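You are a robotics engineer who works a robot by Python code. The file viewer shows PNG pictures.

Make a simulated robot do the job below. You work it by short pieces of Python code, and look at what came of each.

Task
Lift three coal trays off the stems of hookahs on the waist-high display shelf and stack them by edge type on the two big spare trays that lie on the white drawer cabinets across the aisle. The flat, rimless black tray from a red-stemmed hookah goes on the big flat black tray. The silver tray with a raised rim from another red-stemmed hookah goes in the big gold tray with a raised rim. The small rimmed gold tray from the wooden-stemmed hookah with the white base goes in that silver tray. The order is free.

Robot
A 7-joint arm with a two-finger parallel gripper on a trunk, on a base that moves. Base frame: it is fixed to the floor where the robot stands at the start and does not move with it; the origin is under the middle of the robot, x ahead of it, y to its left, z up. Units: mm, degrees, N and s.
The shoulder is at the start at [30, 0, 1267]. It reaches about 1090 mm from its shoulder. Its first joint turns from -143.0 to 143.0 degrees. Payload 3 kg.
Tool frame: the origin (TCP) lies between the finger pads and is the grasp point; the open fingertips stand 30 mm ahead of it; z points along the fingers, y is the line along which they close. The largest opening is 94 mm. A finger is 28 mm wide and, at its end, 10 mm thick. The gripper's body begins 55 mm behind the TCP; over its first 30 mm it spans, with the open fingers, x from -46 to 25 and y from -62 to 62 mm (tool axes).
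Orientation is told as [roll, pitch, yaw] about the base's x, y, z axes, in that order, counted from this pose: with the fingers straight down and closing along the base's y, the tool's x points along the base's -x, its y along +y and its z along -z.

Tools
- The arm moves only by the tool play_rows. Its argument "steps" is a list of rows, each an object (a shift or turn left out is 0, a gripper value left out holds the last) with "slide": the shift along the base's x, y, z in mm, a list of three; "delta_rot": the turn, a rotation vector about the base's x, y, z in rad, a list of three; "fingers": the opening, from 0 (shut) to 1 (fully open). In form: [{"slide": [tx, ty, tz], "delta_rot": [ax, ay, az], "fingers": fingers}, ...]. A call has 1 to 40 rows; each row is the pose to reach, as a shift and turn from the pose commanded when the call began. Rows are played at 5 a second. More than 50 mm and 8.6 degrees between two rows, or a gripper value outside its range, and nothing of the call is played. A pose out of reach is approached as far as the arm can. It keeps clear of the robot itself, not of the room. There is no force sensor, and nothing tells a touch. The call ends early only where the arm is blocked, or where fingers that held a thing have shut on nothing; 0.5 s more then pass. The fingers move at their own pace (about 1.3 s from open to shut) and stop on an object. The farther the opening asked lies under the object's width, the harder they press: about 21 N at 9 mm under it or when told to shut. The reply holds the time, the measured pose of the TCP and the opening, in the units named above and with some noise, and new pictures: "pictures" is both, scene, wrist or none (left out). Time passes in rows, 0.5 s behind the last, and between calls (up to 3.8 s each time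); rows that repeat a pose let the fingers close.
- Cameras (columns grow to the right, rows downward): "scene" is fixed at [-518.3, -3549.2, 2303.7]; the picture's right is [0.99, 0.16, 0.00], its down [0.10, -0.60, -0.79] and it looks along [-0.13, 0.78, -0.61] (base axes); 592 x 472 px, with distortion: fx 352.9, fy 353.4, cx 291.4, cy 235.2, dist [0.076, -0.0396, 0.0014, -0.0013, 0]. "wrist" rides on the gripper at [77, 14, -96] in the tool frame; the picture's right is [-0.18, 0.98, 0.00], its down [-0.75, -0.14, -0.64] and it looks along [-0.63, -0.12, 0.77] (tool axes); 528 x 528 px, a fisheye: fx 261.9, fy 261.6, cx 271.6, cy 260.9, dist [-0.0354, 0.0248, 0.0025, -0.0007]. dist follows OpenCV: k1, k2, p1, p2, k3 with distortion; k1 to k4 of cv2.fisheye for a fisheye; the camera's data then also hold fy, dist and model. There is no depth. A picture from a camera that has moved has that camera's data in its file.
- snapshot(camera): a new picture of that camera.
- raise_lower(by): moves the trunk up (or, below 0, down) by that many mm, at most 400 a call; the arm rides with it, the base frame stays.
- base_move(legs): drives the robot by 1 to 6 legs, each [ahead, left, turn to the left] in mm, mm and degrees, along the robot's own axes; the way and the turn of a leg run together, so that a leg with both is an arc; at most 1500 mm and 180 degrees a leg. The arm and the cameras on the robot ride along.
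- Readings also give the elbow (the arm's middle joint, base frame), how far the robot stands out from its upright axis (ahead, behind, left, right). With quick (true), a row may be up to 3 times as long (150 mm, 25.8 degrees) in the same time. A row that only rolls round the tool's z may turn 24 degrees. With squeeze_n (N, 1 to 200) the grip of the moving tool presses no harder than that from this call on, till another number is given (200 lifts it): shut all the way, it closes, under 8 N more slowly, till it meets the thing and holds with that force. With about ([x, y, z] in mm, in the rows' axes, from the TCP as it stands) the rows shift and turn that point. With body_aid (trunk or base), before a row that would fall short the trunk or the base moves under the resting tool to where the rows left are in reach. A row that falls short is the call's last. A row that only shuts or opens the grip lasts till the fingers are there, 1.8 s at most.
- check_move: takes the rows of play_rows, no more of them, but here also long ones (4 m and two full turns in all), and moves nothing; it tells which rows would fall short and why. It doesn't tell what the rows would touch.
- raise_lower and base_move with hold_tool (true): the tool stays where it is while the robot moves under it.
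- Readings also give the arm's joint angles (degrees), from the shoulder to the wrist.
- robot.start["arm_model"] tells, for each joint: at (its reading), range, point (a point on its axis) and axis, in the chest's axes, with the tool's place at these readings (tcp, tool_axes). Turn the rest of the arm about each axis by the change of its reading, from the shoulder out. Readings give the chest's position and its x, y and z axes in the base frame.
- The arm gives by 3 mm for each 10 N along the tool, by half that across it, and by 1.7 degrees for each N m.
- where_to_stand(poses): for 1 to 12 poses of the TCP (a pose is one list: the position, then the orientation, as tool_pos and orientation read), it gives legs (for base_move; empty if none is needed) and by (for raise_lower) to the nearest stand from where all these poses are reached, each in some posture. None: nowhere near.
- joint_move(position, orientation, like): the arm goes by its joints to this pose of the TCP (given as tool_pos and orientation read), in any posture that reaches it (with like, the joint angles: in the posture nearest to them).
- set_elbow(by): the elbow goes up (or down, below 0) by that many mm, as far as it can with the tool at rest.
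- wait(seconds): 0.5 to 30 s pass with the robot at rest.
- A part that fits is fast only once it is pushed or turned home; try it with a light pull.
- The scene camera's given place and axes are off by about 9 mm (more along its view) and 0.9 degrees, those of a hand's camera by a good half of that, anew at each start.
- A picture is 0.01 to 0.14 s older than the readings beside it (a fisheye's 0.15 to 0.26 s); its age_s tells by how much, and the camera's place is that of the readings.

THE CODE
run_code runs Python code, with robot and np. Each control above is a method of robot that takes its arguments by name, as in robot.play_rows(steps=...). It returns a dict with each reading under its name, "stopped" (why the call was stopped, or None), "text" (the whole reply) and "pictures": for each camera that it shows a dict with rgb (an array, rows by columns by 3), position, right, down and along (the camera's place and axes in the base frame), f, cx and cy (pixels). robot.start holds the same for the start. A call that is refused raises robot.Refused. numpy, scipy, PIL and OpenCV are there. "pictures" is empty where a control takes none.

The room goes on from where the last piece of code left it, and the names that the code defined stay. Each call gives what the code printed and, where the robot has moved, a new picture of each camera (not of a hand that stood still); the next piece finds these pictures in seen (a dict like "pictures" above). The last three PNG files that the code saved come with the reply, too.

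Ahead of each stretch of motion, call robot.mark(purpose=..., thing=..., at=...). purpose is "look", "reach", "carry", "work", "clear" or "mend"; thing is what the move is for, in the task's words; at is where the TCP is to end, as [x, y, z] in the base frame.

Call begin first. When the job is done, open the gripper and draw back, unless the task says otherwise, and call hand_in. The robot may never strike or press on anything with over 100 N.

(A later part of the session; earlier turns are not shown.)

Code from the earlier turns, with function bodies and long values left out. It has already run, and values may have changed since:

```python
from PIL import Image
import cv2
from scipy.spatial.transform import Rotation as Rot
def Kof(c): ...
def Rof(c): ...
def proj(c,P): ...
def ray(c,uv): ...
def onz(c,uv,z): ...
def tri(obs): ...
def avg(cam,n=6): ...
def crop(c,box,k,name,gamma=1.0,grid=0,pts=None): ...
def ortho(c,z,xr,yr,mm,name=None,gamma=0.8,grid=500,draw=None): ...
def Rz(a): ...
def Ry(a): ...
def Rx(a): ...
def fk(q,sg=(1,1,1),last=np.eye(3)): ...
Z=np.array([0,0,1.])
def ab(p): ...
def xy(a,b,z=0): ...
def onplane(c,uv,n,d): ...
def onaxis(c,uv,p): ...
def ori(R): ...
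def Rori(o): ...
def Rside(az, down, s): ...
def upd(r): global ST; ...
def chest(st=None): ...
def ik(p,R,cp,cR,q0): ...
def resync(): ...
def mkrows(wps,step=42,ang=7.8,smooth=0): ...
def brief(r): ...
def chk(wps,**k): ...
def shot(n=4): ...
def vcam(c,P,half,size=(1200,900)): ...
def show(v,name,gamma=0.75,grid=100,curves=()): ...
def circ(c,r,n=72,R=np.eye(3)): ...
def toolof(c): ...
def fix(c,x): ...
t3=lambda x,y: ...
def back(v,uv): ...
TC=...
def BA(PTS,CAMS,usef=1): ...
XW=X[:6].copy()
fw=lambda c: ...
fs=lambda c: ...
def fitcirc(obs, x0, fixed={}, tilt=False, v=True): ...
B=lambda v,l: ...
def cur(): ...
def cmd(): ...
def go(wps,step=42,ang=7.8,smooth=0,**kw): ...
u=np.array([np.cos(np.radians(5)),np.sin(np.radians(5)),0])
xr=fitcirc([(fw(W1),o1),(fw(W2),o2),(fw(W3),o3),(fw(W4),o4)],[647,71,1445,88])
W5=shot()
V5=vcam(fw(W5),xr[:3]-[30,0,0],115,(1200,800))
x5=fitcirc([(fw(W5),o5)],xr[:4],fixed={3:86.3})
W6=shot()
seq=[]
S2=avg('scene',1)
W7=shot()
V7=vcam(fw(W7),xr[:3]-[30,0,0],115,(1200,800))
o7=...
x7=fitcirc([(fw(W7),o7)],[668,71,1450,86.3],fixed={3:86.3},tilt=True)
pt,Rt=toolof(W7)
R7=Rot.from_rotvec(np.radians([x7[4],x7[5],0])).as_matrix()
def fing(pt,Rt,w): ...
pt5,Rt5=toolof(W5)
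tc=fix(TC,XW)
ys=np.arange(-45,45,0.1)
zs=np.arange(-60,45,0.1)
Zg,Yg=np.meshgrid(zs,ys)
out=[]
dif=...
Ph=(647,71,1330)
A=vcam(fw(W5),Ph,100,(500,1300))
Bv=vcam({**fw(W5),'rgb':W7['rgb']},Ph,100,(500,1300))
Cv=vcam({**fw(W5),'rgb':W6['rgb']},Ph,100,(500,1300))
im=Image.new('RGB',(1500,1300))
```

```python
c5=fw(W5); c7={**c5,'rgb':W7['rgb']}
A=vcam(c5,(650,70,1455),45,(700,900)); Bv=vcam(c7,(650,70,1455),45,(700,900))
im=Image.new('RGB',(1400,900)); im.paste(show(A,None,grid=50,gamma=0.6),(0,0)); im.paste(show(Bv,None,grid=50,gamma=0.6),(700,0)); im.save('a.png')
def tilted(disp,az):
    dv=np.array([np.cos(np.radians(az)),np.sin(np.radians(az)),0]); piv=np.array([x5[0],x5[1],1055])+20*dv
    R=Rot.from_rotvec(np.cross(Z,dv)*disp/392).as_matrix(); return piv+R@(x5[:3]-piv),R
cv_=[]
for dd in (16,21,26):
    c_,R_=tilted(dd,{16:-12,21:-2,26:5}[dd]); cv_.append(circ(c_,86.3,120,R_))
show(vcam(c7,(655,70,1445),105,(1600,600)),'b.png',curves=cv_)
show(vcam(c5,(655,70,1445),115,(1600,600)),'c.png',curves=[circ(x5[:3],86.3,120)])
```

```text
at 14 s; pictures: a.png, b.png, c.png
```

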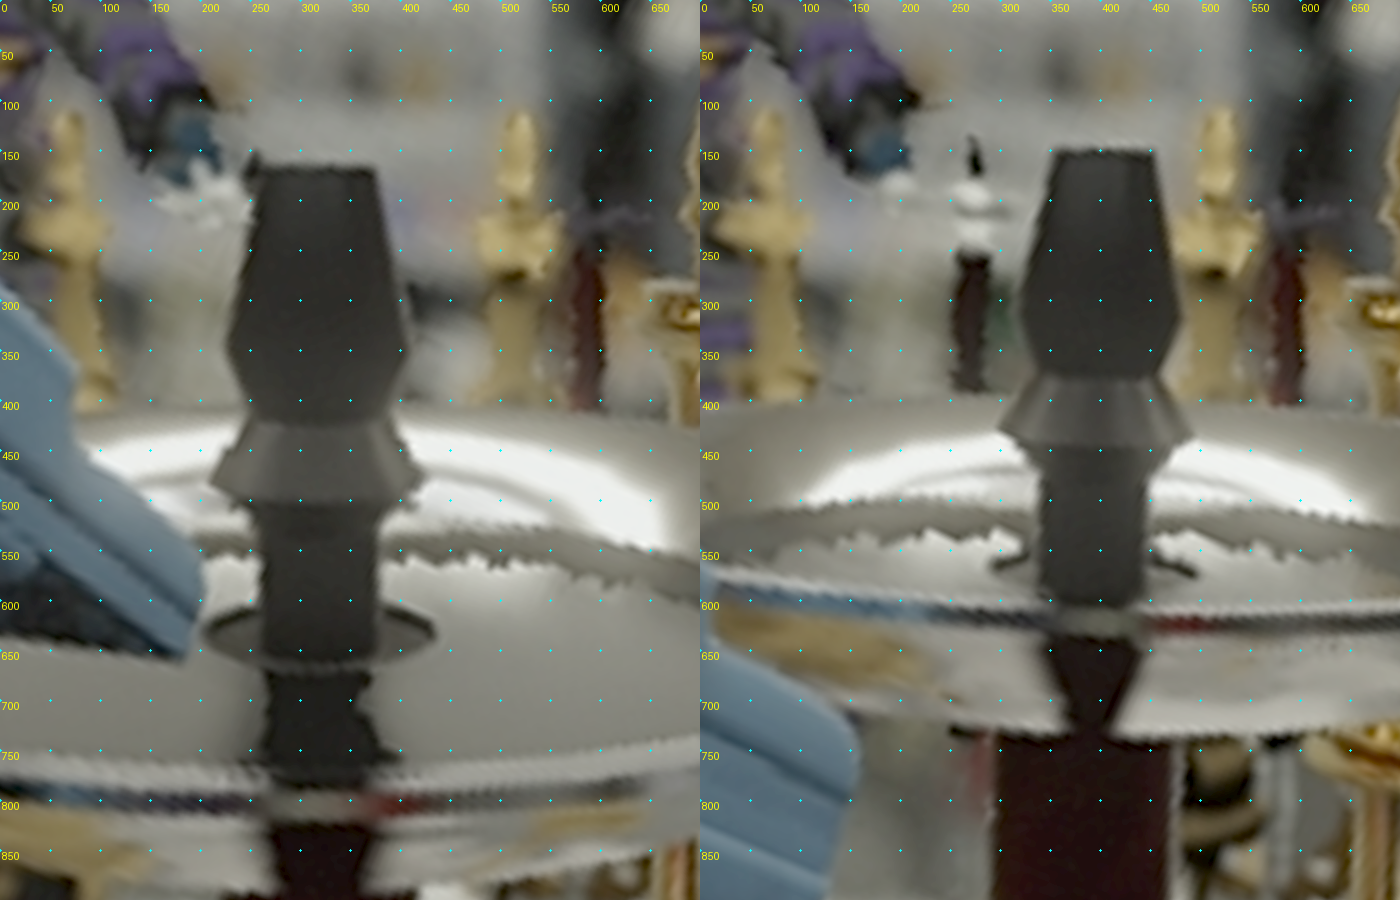

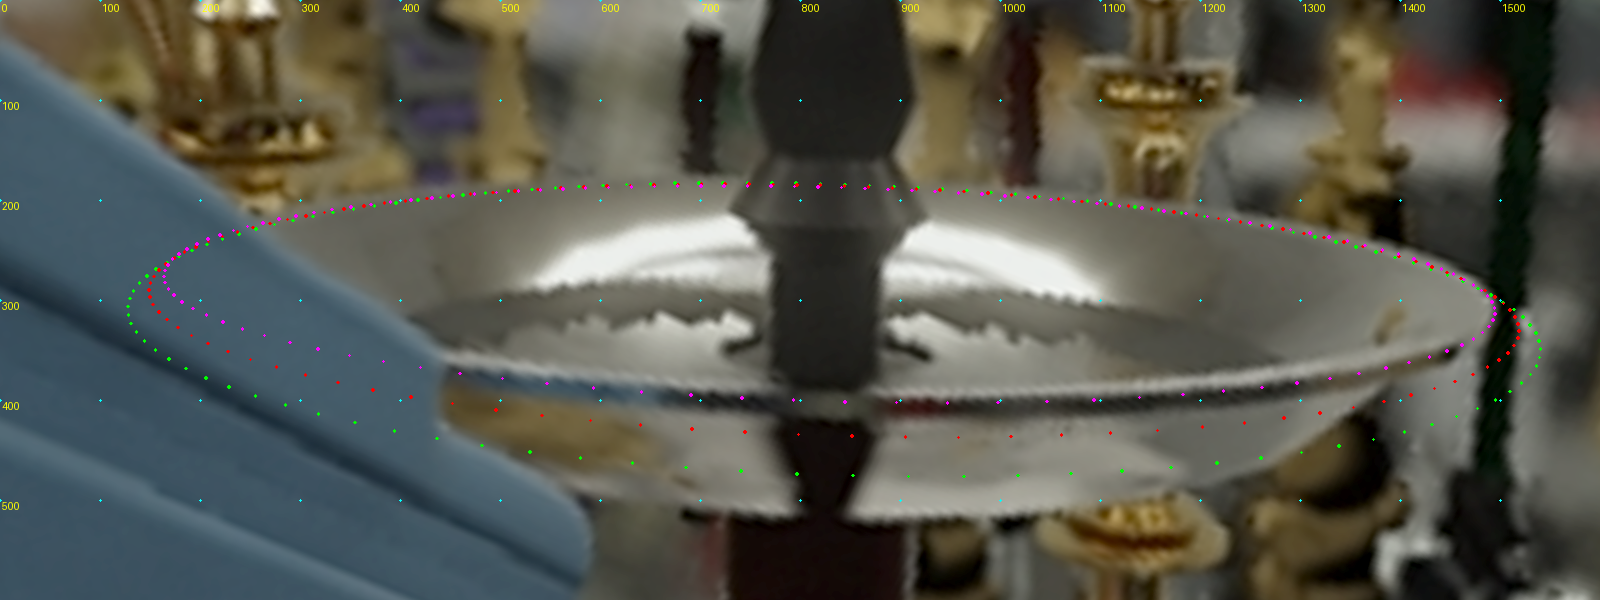

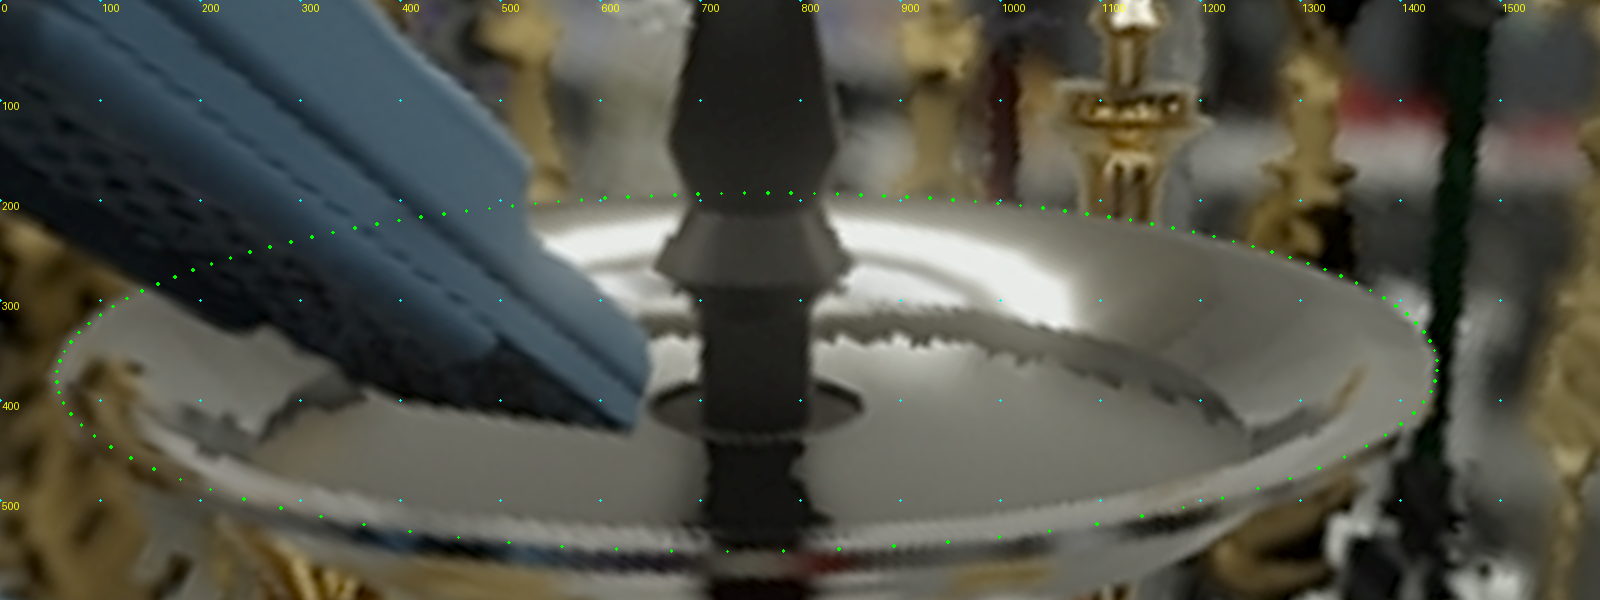

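```python
def rel(slides,fingers=None,**kw):
    rows=[{'slide':[float(x) for x in s]} for s in slides]
    if fingers is not None:
        for r_,f in zip(rows,fingers): r_['fingers']=float(f)
    r=upd(robot.play_rows(steps=rows,**kw)); brief(r); return r
robot.mark(purpose='mend',thing='silver tray with a raised rim',at=[515,60,1452])
rel([-u*k for k in (2,4,6,8,10)])
robot.snapshot(camera='wrist');robot.snapshot(camera='wrist')
W8=shot(); c8=fw(W8); print(toolof(W8)[0])
cv_=[]
for dd in (26,16,0):
    c_,R_=tilted(dd,5); cv_.append(circ(c_,86.3,120,R_))
show(vcam(c8,(655,70,1445),115,(1600,800)),'b.png',curves=cv_)
```

```text
{'stopped': None, 'time_s': 15.2, 'tool_pos': [541.5, 64.1, 1451.7], 'orientation': [-54.8, 0.1, 95.5], 'width': 0.2, 'joint angles': [-6.5, -2.5, -1.4, 26.8, 2.4, 8.4, -89.5], 'robot x, y, heading': [2.8, -0.6, -0.2], 'stands out': [573.0, 294.0, 271.0, 265.0]}
[ 542.    62.3 1451.2]
at 15 s; pictures: scene, wrist, b.png
```

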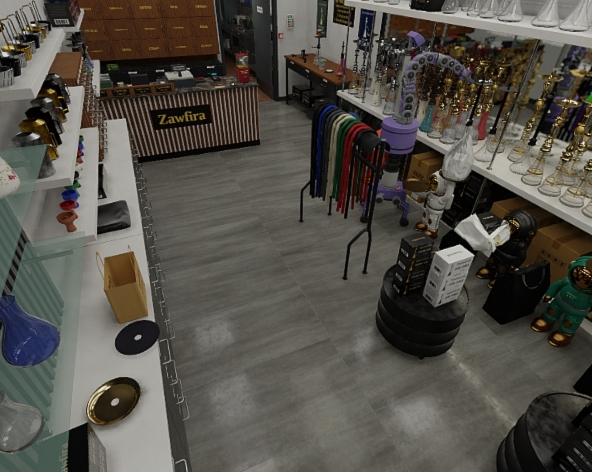

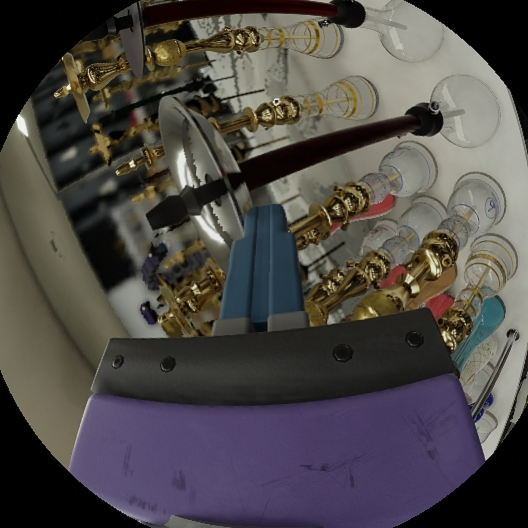

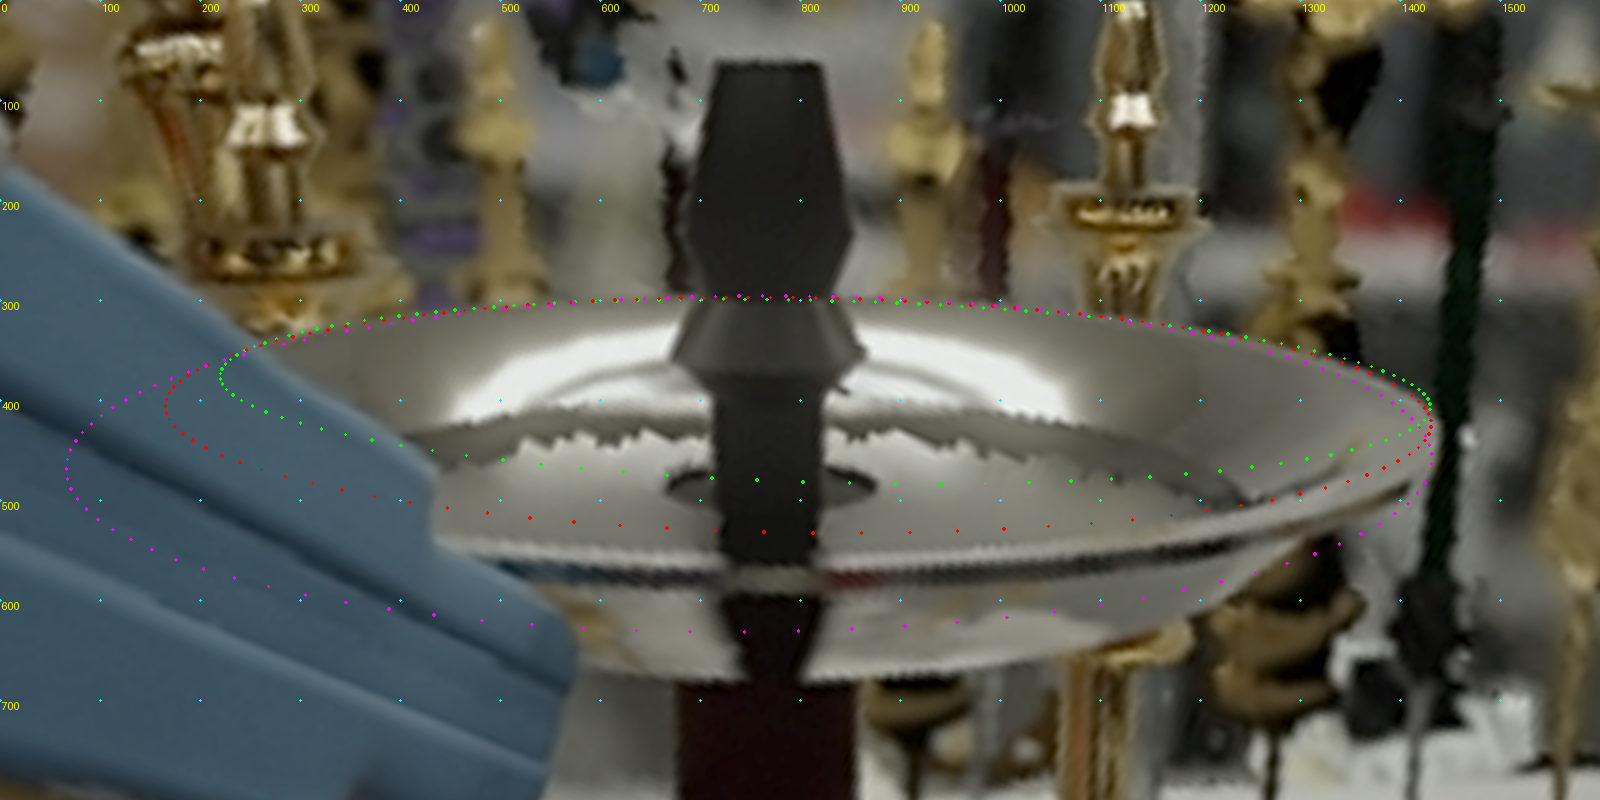

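```python
r=upd(robot.wait(seconds=0.5)); brief(r)
W9=shot(); c9=fw(W9); print(toolof(W9)[0],ori(toolof(W9)[1]))
cv_=[]
for dd in (14,10,6):
    c_,R_=tilted(dd,5); cv_.append(circ(c_,86.3,120,R_))
    pt,Rt=toolof(W9); C=(cv_[-1]-pt)@Rt; print(dd,C[np.argmin(C[:,2])])
show(vcam(c9,(655,70,1445),115,(1600,800)),'b.png',curves=cv_)
```

```text
{'stopped': None, 'time_s': 15.7, 'tool_pos': [541.6, 64.2, 1451.4], 'orientation': [-54.8, 0.1, 95.5], 'width': 0.2, 'joint angles': [-6.5, -2.5, -1.4, 26.8, 2.4, 8.4, -89.5], 'robot x, y, heading': [2.8, -0.6, -0.2], 'stands out': [573.0, 294.0, 271.0, 265.0]}
[ 542.    62.3 1450.9] [-54.7   0.1  95.5]
14 [  1.8 -17.6  24.7]
10 [  1.8 -14.4  22. ]
6 [  1.7 -11.3  19.2]
at 16 s; pictures: scene, wrist, b.png
```

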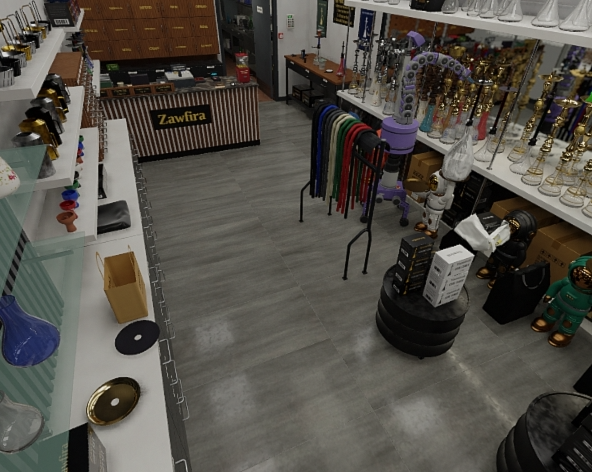

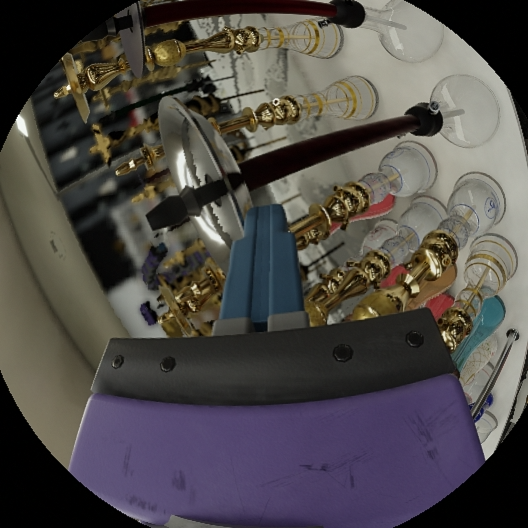

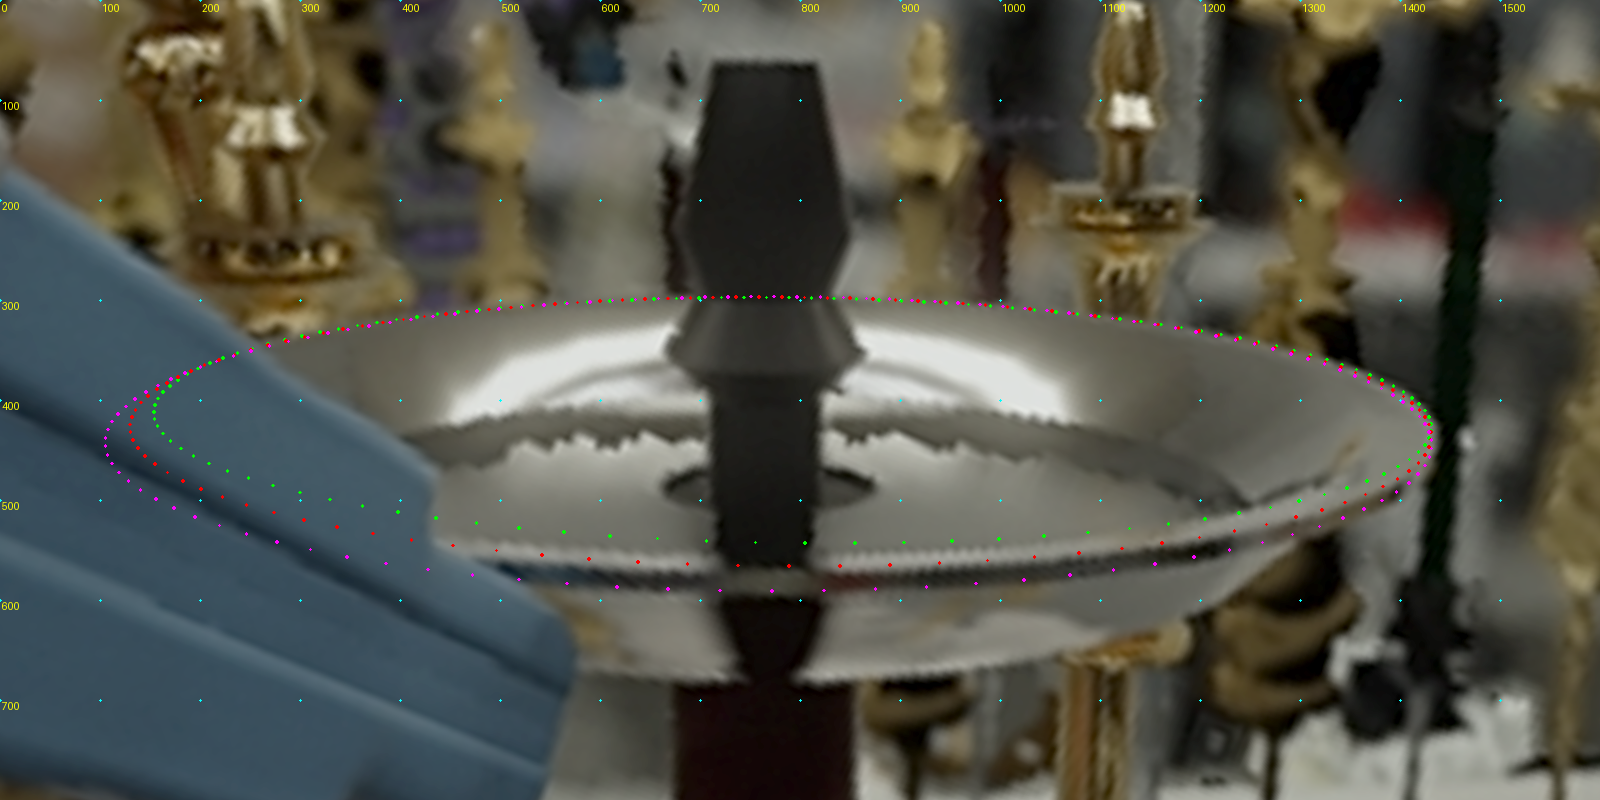

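```python
p0,R0=cur(); Rg=Rside(5,30,-1); d=Rg[:,2]
Cs=np.array([644.6,71,1447.7]); G=Cs-84.75*u+[0,0,-2.8]
robot.mark(purpose='mend',thing='silver tray with a raised rim',at=[float(x) for x in G])
r=go([(p0-12*u,None,0,1.5),(p0-26*u+[0,0,4],None,0,6),(G-50*d,Rg,0.33,6)])
r=upd(robot.wait(seconds=1.0))
W10=shot(); c10=fw(W10); print(toolof(W10)[0],r['width'])
V10=vcam(c10,(625,70,1445),125,(1600,900)); show(V10,'b.png',curves=[circ(Cs,86.3,120),circ(Cs-[0,0,14.7],15,24)])
```

```text
{'stopped': None, 'time_s': 19.1, 'tool_pos': [517.3, 61.7, 1470.6], 'orientation': [-59.8, -0.1, 95.1], 'width': 30.8, 'joint angles': [-7.0, -4.5, -1.7, 28.5, 2.3, 6.5, -88.6], 'robot x, y, heading': [2.8, -0.6, -0.2], 'stands out': [557.0, 294.0, 271.0, 265.0]}
  err [-0.3  0.   0.5] [0.1 0.1 0.1]
[ 516.9   59.6 1470.4] 30.8
at 20 s; pictures: scene, wrist, b.png
```

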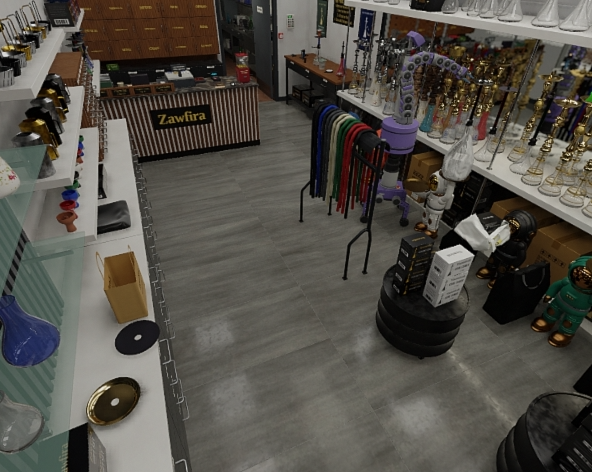

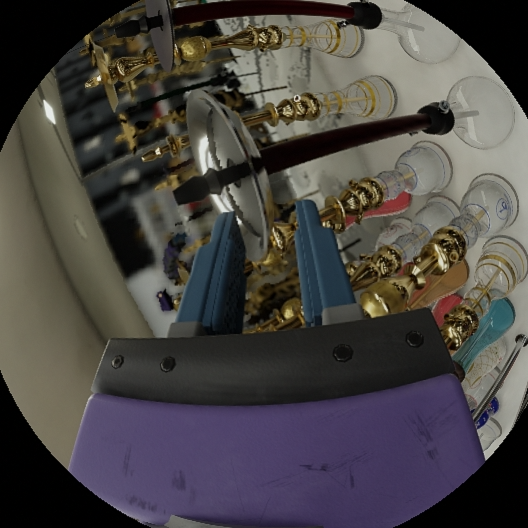

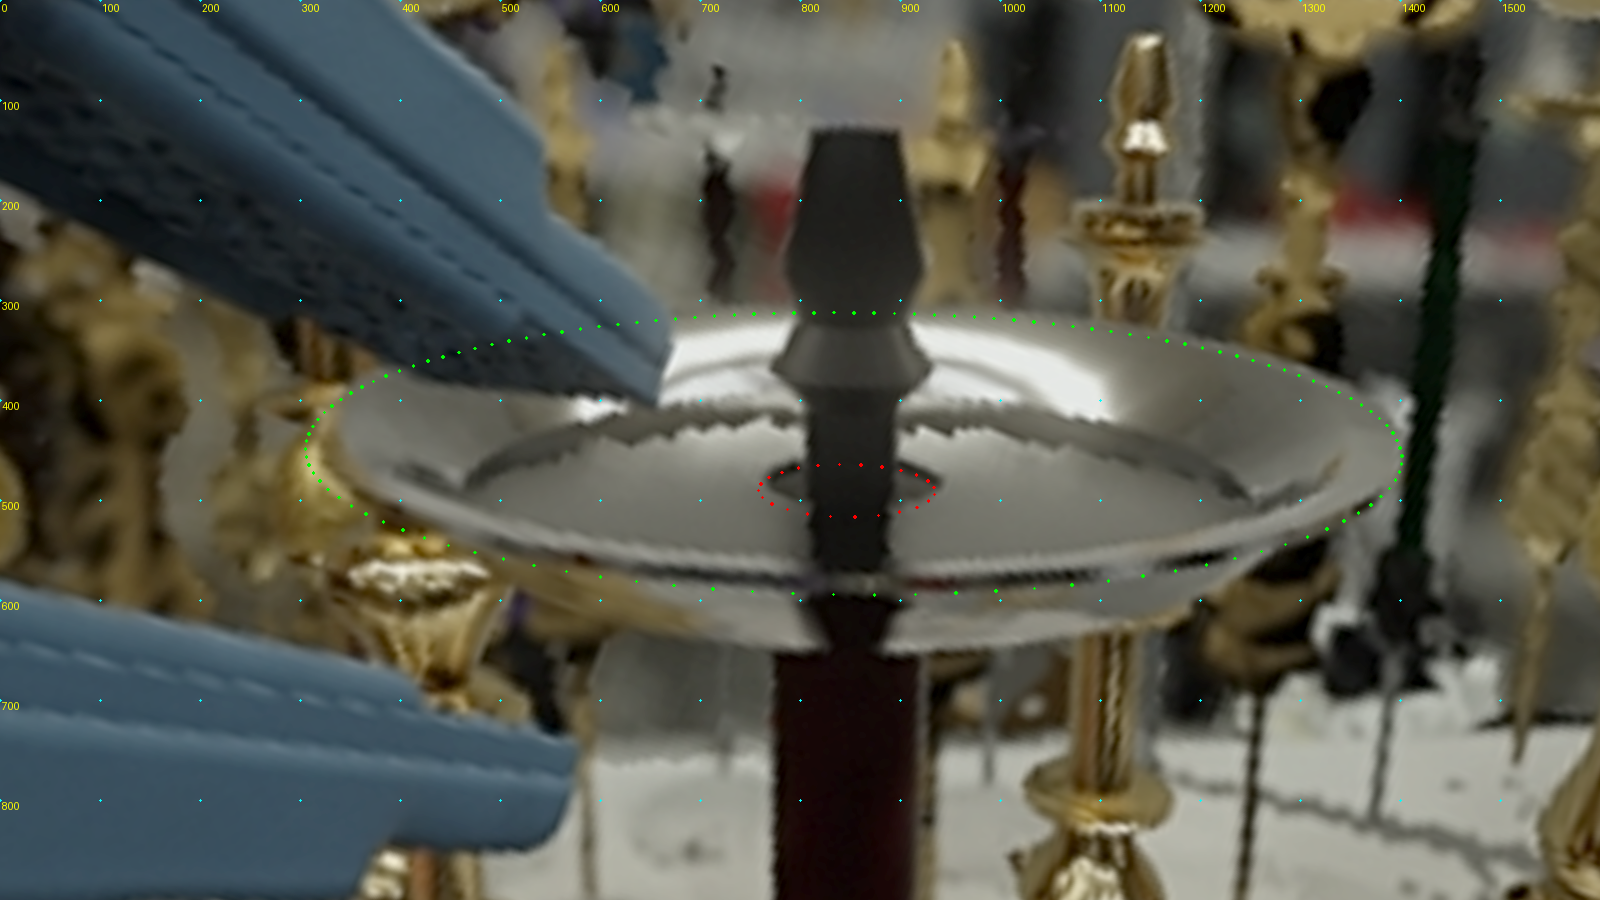

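```python
o10=B(V10,[(328,445),(1402,452),(850,573),(700,566),(560,546),(430,512),(1000,571),(1150,552),(1300,518),(400,372),(720,315),(1000,317),(1150,333),(1300,372)])
x10=fitcirc([(c10,o10)],[648,71,1448,86.3],fixed={3:86.3},tilt=True)
Cs=x10[:3].copy(); G=Cs-84.75*u+[0,0,-2.8+0.5]
print(G)
r=go([(G,Rg,None,14)])
W11=shot(); c11=fw(W11)
r=upd(robot.play_rows(steps=[{'fingers':0.17}],squeeze_n=12)); brief(r)
W12=shot(); c12=fw(W12)
cv_=[circ(Cs,86.3,120),circ(Cs-[0,0,14.7],15,24)]
V11=vcam(c11,(625,70,1445),125,(1600,700)); show(V11,'a.png',curves=cv_)
V12=vcam(c12,(625,70,1445),125,(1600,700)); show(V12,'b.png',curves=cv_)
```

```text
circle [ 649.8   71.7 1447.8   86.3   -0.3    0.4] rms px 0.29
[ 565.3   64.3 1445.5]
{'stopped': None, 'time_s': 21.3, 'tool_pos': [566.3, 64.7, 1448.0], 'orientation': [-60.3, 0.3, 95.2], 'width': 30.8, 'joint angles': [-6.7, -1.8, -1.6, 27.7, 1.4, 4.9, -88.3], 'robot x, y, heading': [2.9, -0.6, -0.2], 'stands out': [606.0, 294.0, 271.0, 265.0]}
  err [ 1.2 -0.3  2.1] [-0.4 -0.3  0. ]
{'stopped': None, 'time_s': 22.0, 'tool_pos': [565.8, 64.5, 1448.5], 'orientation': [-60.3, -0.1, 95.1], 'width': 20.7, 'joint angles': [-6.7, -1.9, -1.4, 27.7, 1.4, 4.9, -88.2], 'robot x, y, heading': [2.9, -0.6, -0.2], 'stands out': [603.0, 294.0, 271.0, 265.0]}
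at 22 s; pictures: scene, wrist, a.png, b.png
```

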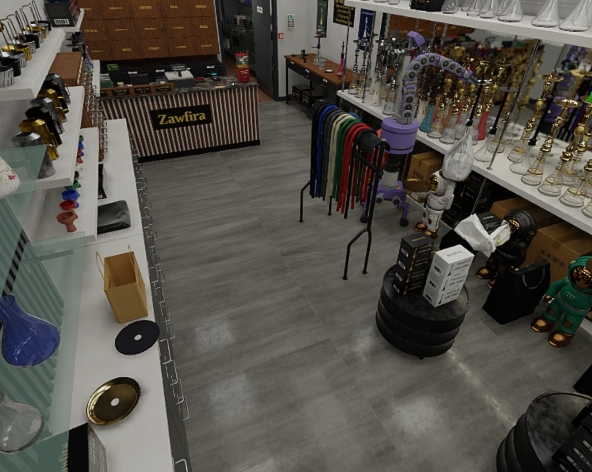

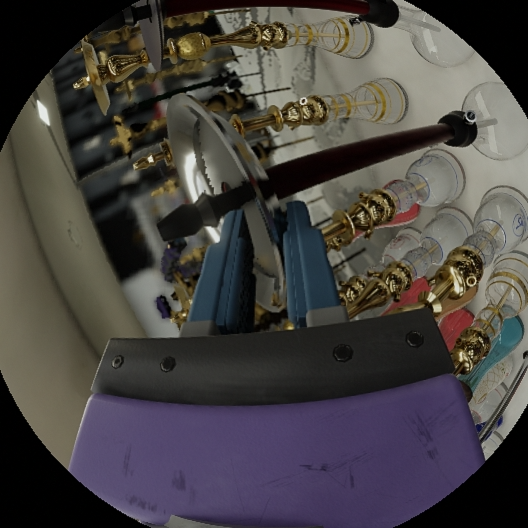

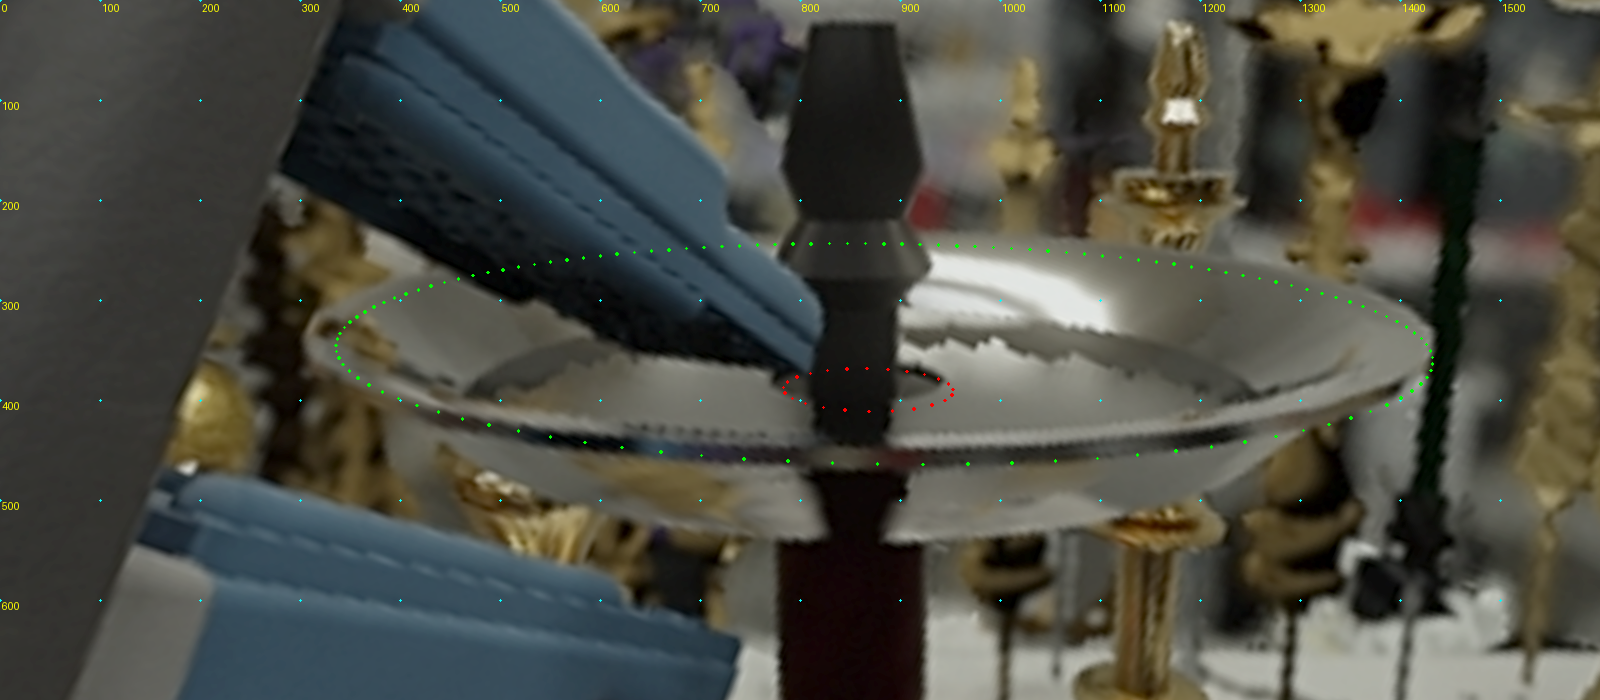

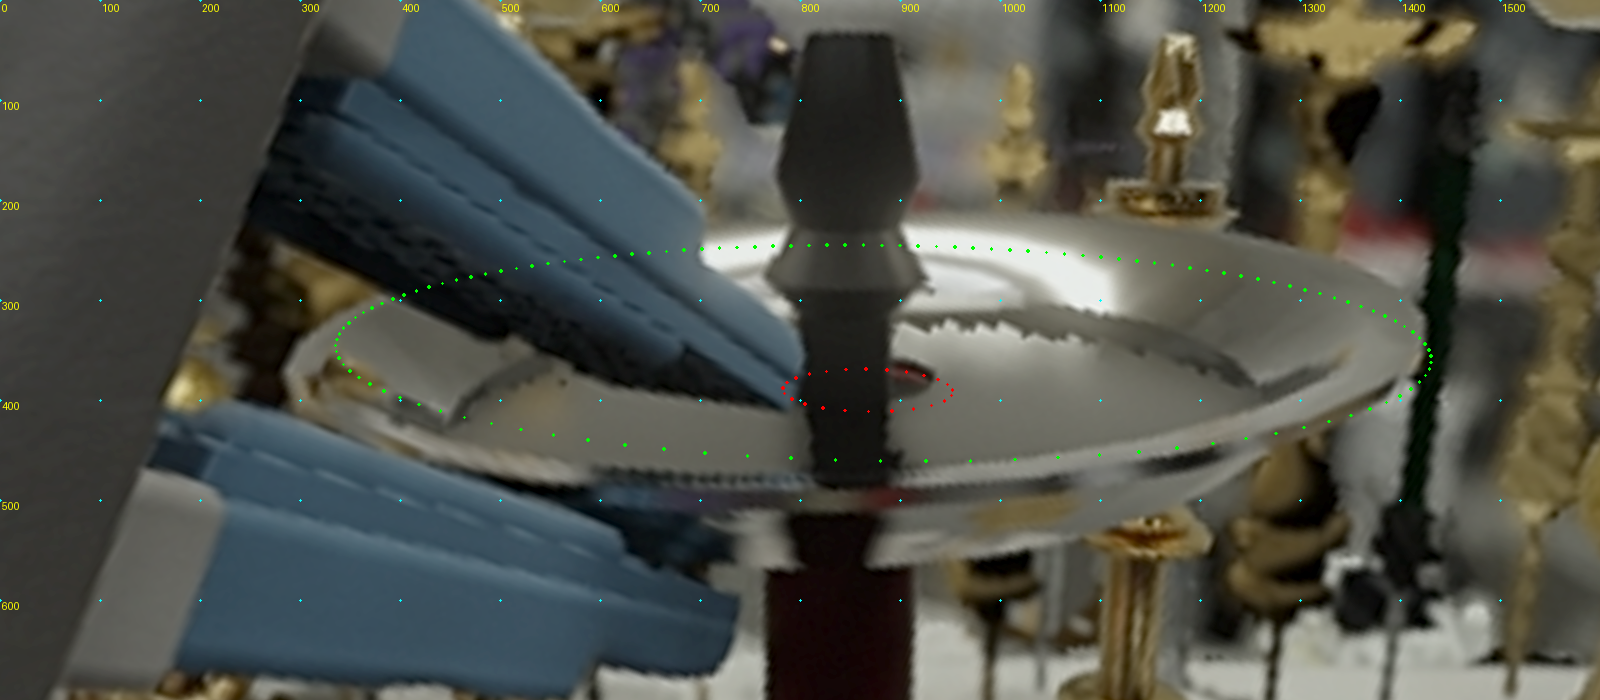

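```python
o11=B(V11,[(305,335),(1433,348),(850,447),(700,442),(560,428),(430,401),(1000,445),(1150,432),(1300,405),(380,285),(960,239),(1050,246),(1150,258),(1300,285),(1380,310)])
x11=fitcirc([(c11,o11)],[648,71,1448,86.3],fixed={3:86.3},tilt=True)
o12=B(V12,[(286,378),(1425,340),(850,492),(700,490),(560,477),(430,450),(1000,481),(1150,459),(1300,420),(360,305),(740,218),(960,211),(1050,216),(1150,227),(1300,258),(1380,292)])
x12=fitcirc([(c12,o12)],[648,71,1448,86.3],fixed={3:86.3},tilt=True)
for W,x,w in((W11,x11,30.8),(W12,x12,20.7)):
    pt,Rt=toolof(W); Rr=Rot.from_rotvec(np.radians([x[4],x[5],0])).as_matrix()@Rz(5)
    for p in [(0,-w/2,30),(0,-w/2,0),(0,w/2,30),(0,w/2,22),(0,w/2,0)]:
        print(p,Rr.T@(pt+Rt@p-x[:3]))
```

```text
circle [ 645.3   72.1 1450.1   86.3   -0.2    0.5] rms px 0.65
circle [ 642.6   73.1 1451.3   86.3   -0.2   -3.7] rms px 0.69
(0, -15.4, 30) [-45.4  -1.2  -4.4]
(0, -15.4, 0) [-71.6  -1.2  10.3]
(0, 15.4, 30) [-60.5  -1.4 -31.3]
(0, 15.4, 22) [-67.5  -1.4 -27.4]
(0, 15.4, 0) [-86.7  -1.3 -16.6]
(0, -10.35, 30) [-47.5  -1.6  -6.3]
(0, -10.35, 0) [-72.5  -1.8  10.2]
(0, 10.35, 30) [-58.9  -1.4 -23.6]
(0, 10.35, 22) [-65.6  -1.5 -19.2]
(0, 10.35, 0) [-83.9  -1.7  -7.1]
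at 22 s; pictures: none, as the robot has not moved
```

```python
Cs=np.array([646.5,72,1449.]); Rg=Rside(5,13.3,-1); G=Cs-80.5*u+[0,0,-7.0]
p0,R0=cur()
wp=[(p0,R0,0.31),(G,Rg,0.31,10)]
chk(wp,ang=4.5)
robot.mark(purpose='mend',thing='silver tray with a raised rim',at=[float(x) for x in G])
r=go(wp,ang=4.5)
robot.snapshot(camera='wrist')
W13=shot(); c13=fw(W13)
cv_=[circ(Cs,86.3,120),circ(Cs-[0,0,14.7],15,24),circ(Cs-[0,0,18],66.5,90)]
V13=vcam(c13,(625,70,1445),135,(1600,800)); show(V13,'a.png',curves=cv_)
```

```text
5 every row is in reach
{'stopped': None, 'time_s': 23.8, 'tool_pos': [566.6, 66.1, 1440.7], 'orientation': [-76.5, 0.3, 94.7], 'width': 28.5, 'joint angles': [-7.8, -2.8, -3.1, 32.5, 2.4, -6.1, -86.1], 'robot x, y, heading': [2.8, -0.6, -0.2], 'stands out': [602.0, 294.0, 271.0, 265.0]}
  err [-0.2  1.1 -0.5] [-0.3  0.2 -0.3]
at 24 s; pictures: scene, wrist, a.png
```

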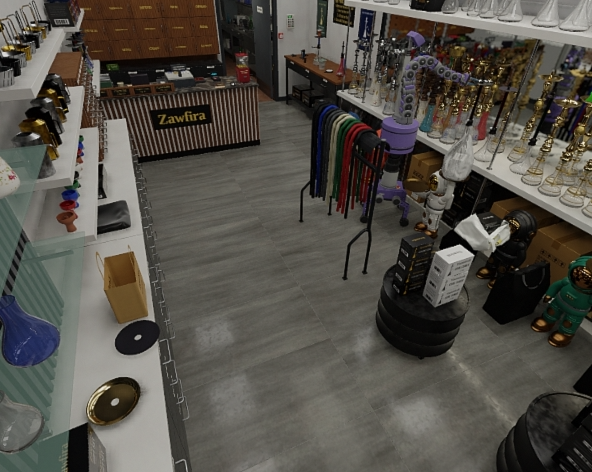

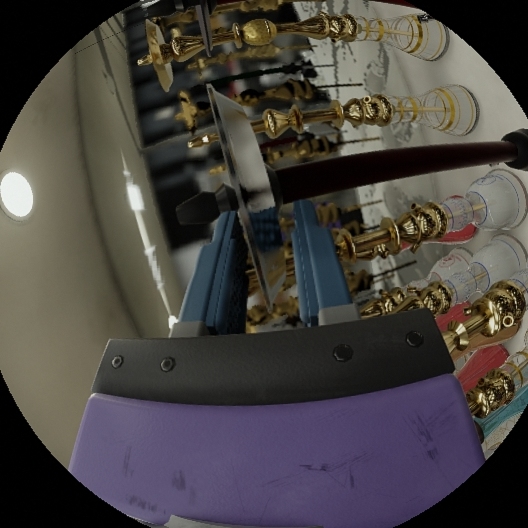

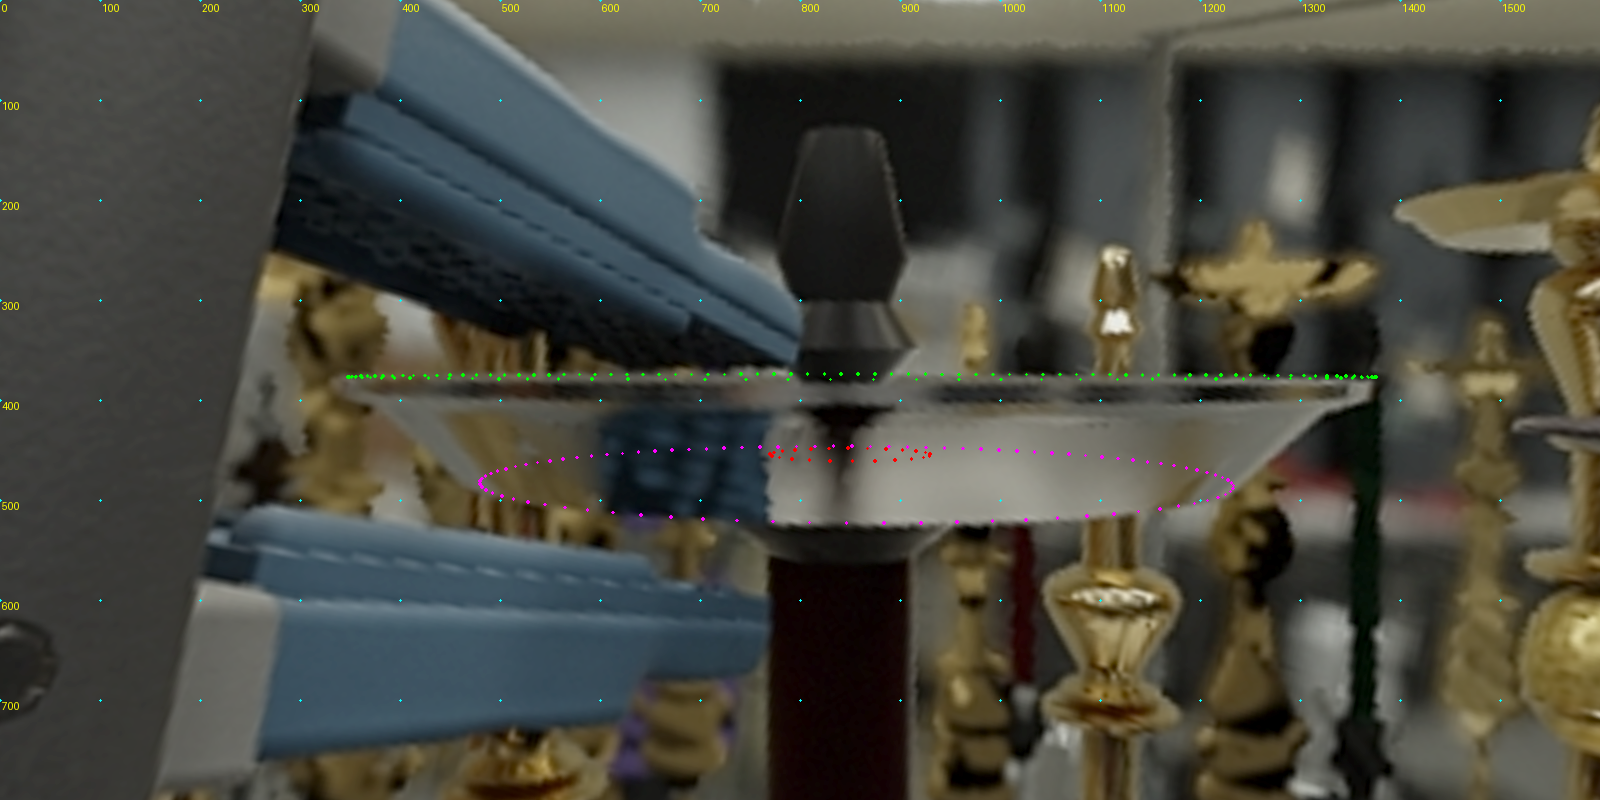

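```python
r=upd(robot.play_rows(steps=[{'fingers':0.09}],squeeze_n=14)); brief(r)
robot.snapshot(camera='wrist')
W14=shot(); c14=fw(W14)
V14=vcam(c14,(625,70,1445),135,(1600,800)); show(V14,'a.png',curves=cv_)
```

```text
{'stopped': None, 'time_s': 24.7, 'tool_pos': [566.3, 65.7, 1441.1], 'orientation': [-76.9, -0.2, 94.8], 'width': 16.8, 'joint angles': [-7.7, -2.8, -2.8, 32.6, 2.3, -6.3, -86.0], 'robot x, y, heading': [2.8, -0.6, -0.2], 'stands out': [600.0, 294.0, 271.0, 265.0]}
at 25 s; pictures: scene, wrist, a.png
```

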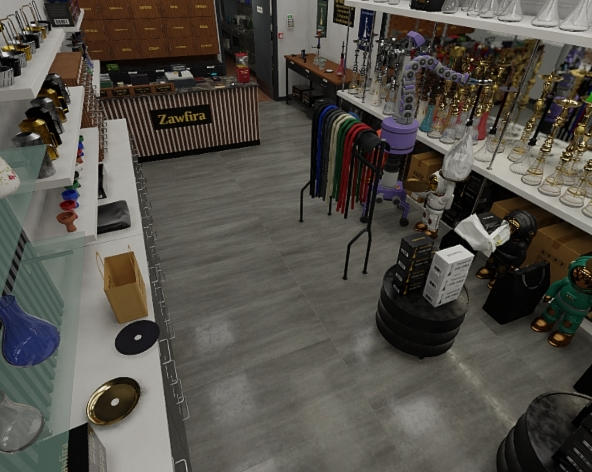

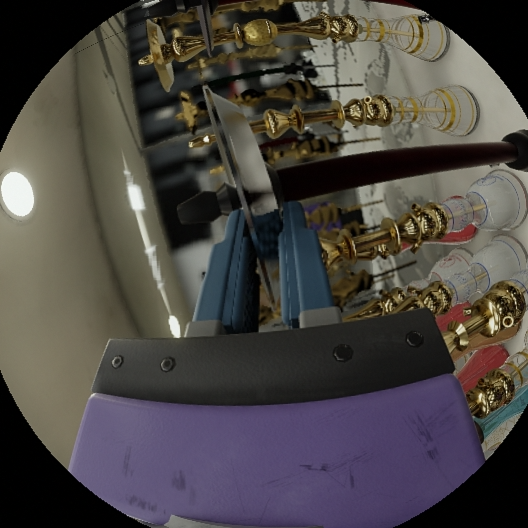

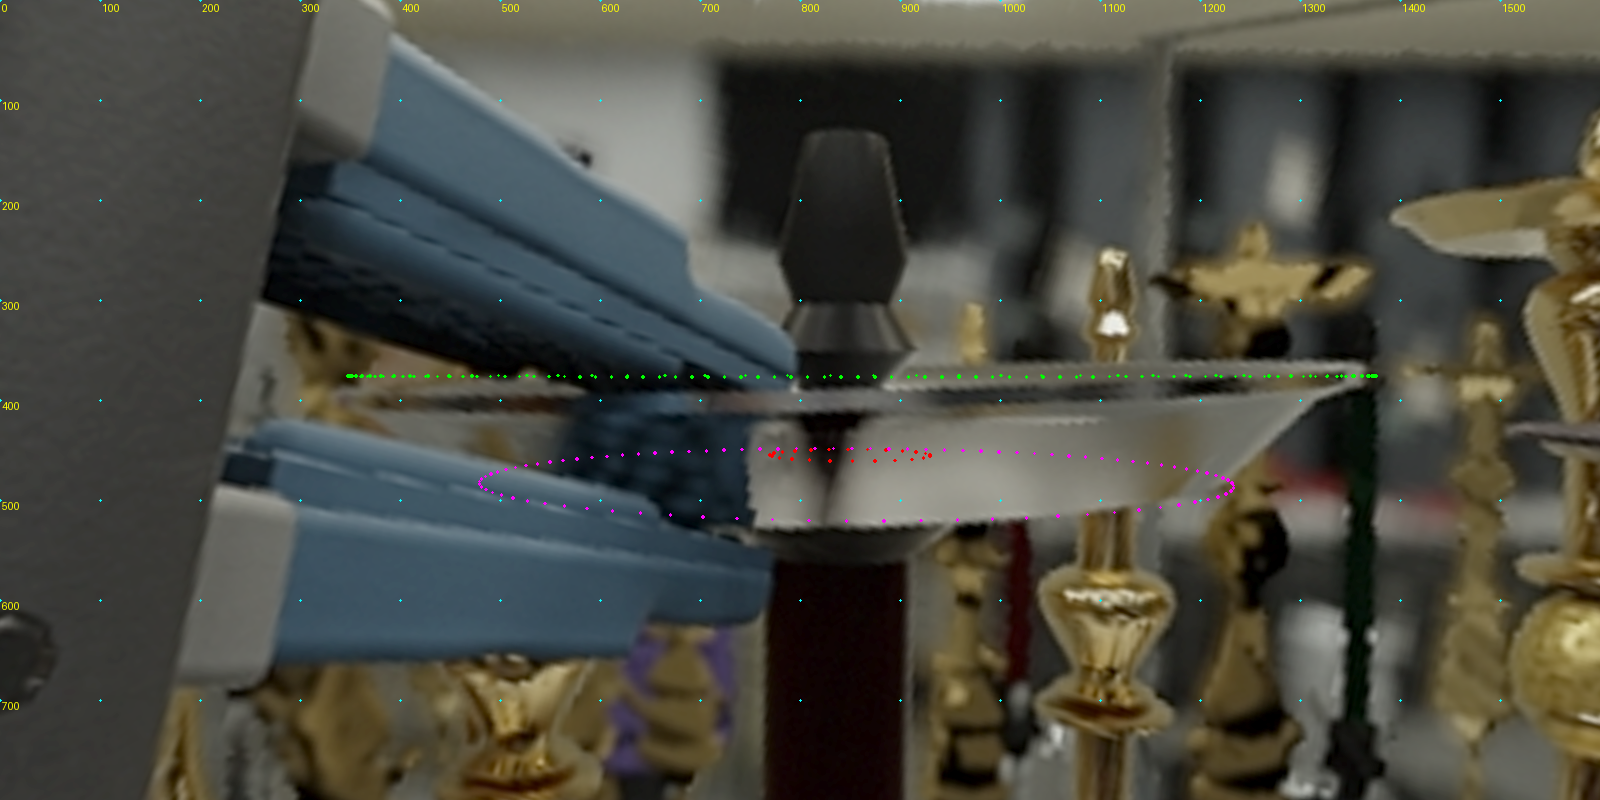

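```python
robot.mark(purpose='carry',thing='silver tray with a raised rim',at=[566,66,1535])
rel([[0,0,k] for k in (3,7,11,14)])
W15=shot(); c15=fw(W15); print(toolof(W15)[0])
V15=vcam(c15,(625,70,1455),135,(1600,800)); show(V15,'a.png',curves=[c_+[0,0,14] for c_ in cv_])
```

```text
{'stopped': None, 'time_s': 25.9, 'tool_pos': [565.6, 64.8, 1454.5], 'orientation': [-76.2, -0.1, 94.7], 'width': 16.1, 'joint angles': [-7.5, -2.9, -2.8, 31.8, 2.0, -4.9, -85.9], 'robot x, y, heading': [2.8, -0.6, -0.2], 'stands out': [601.0, 294.0, 271.0, 265.0]}
[ 566.8   66.  1453.2]
at 26 s; pictures: scene, wrist, a.png
```

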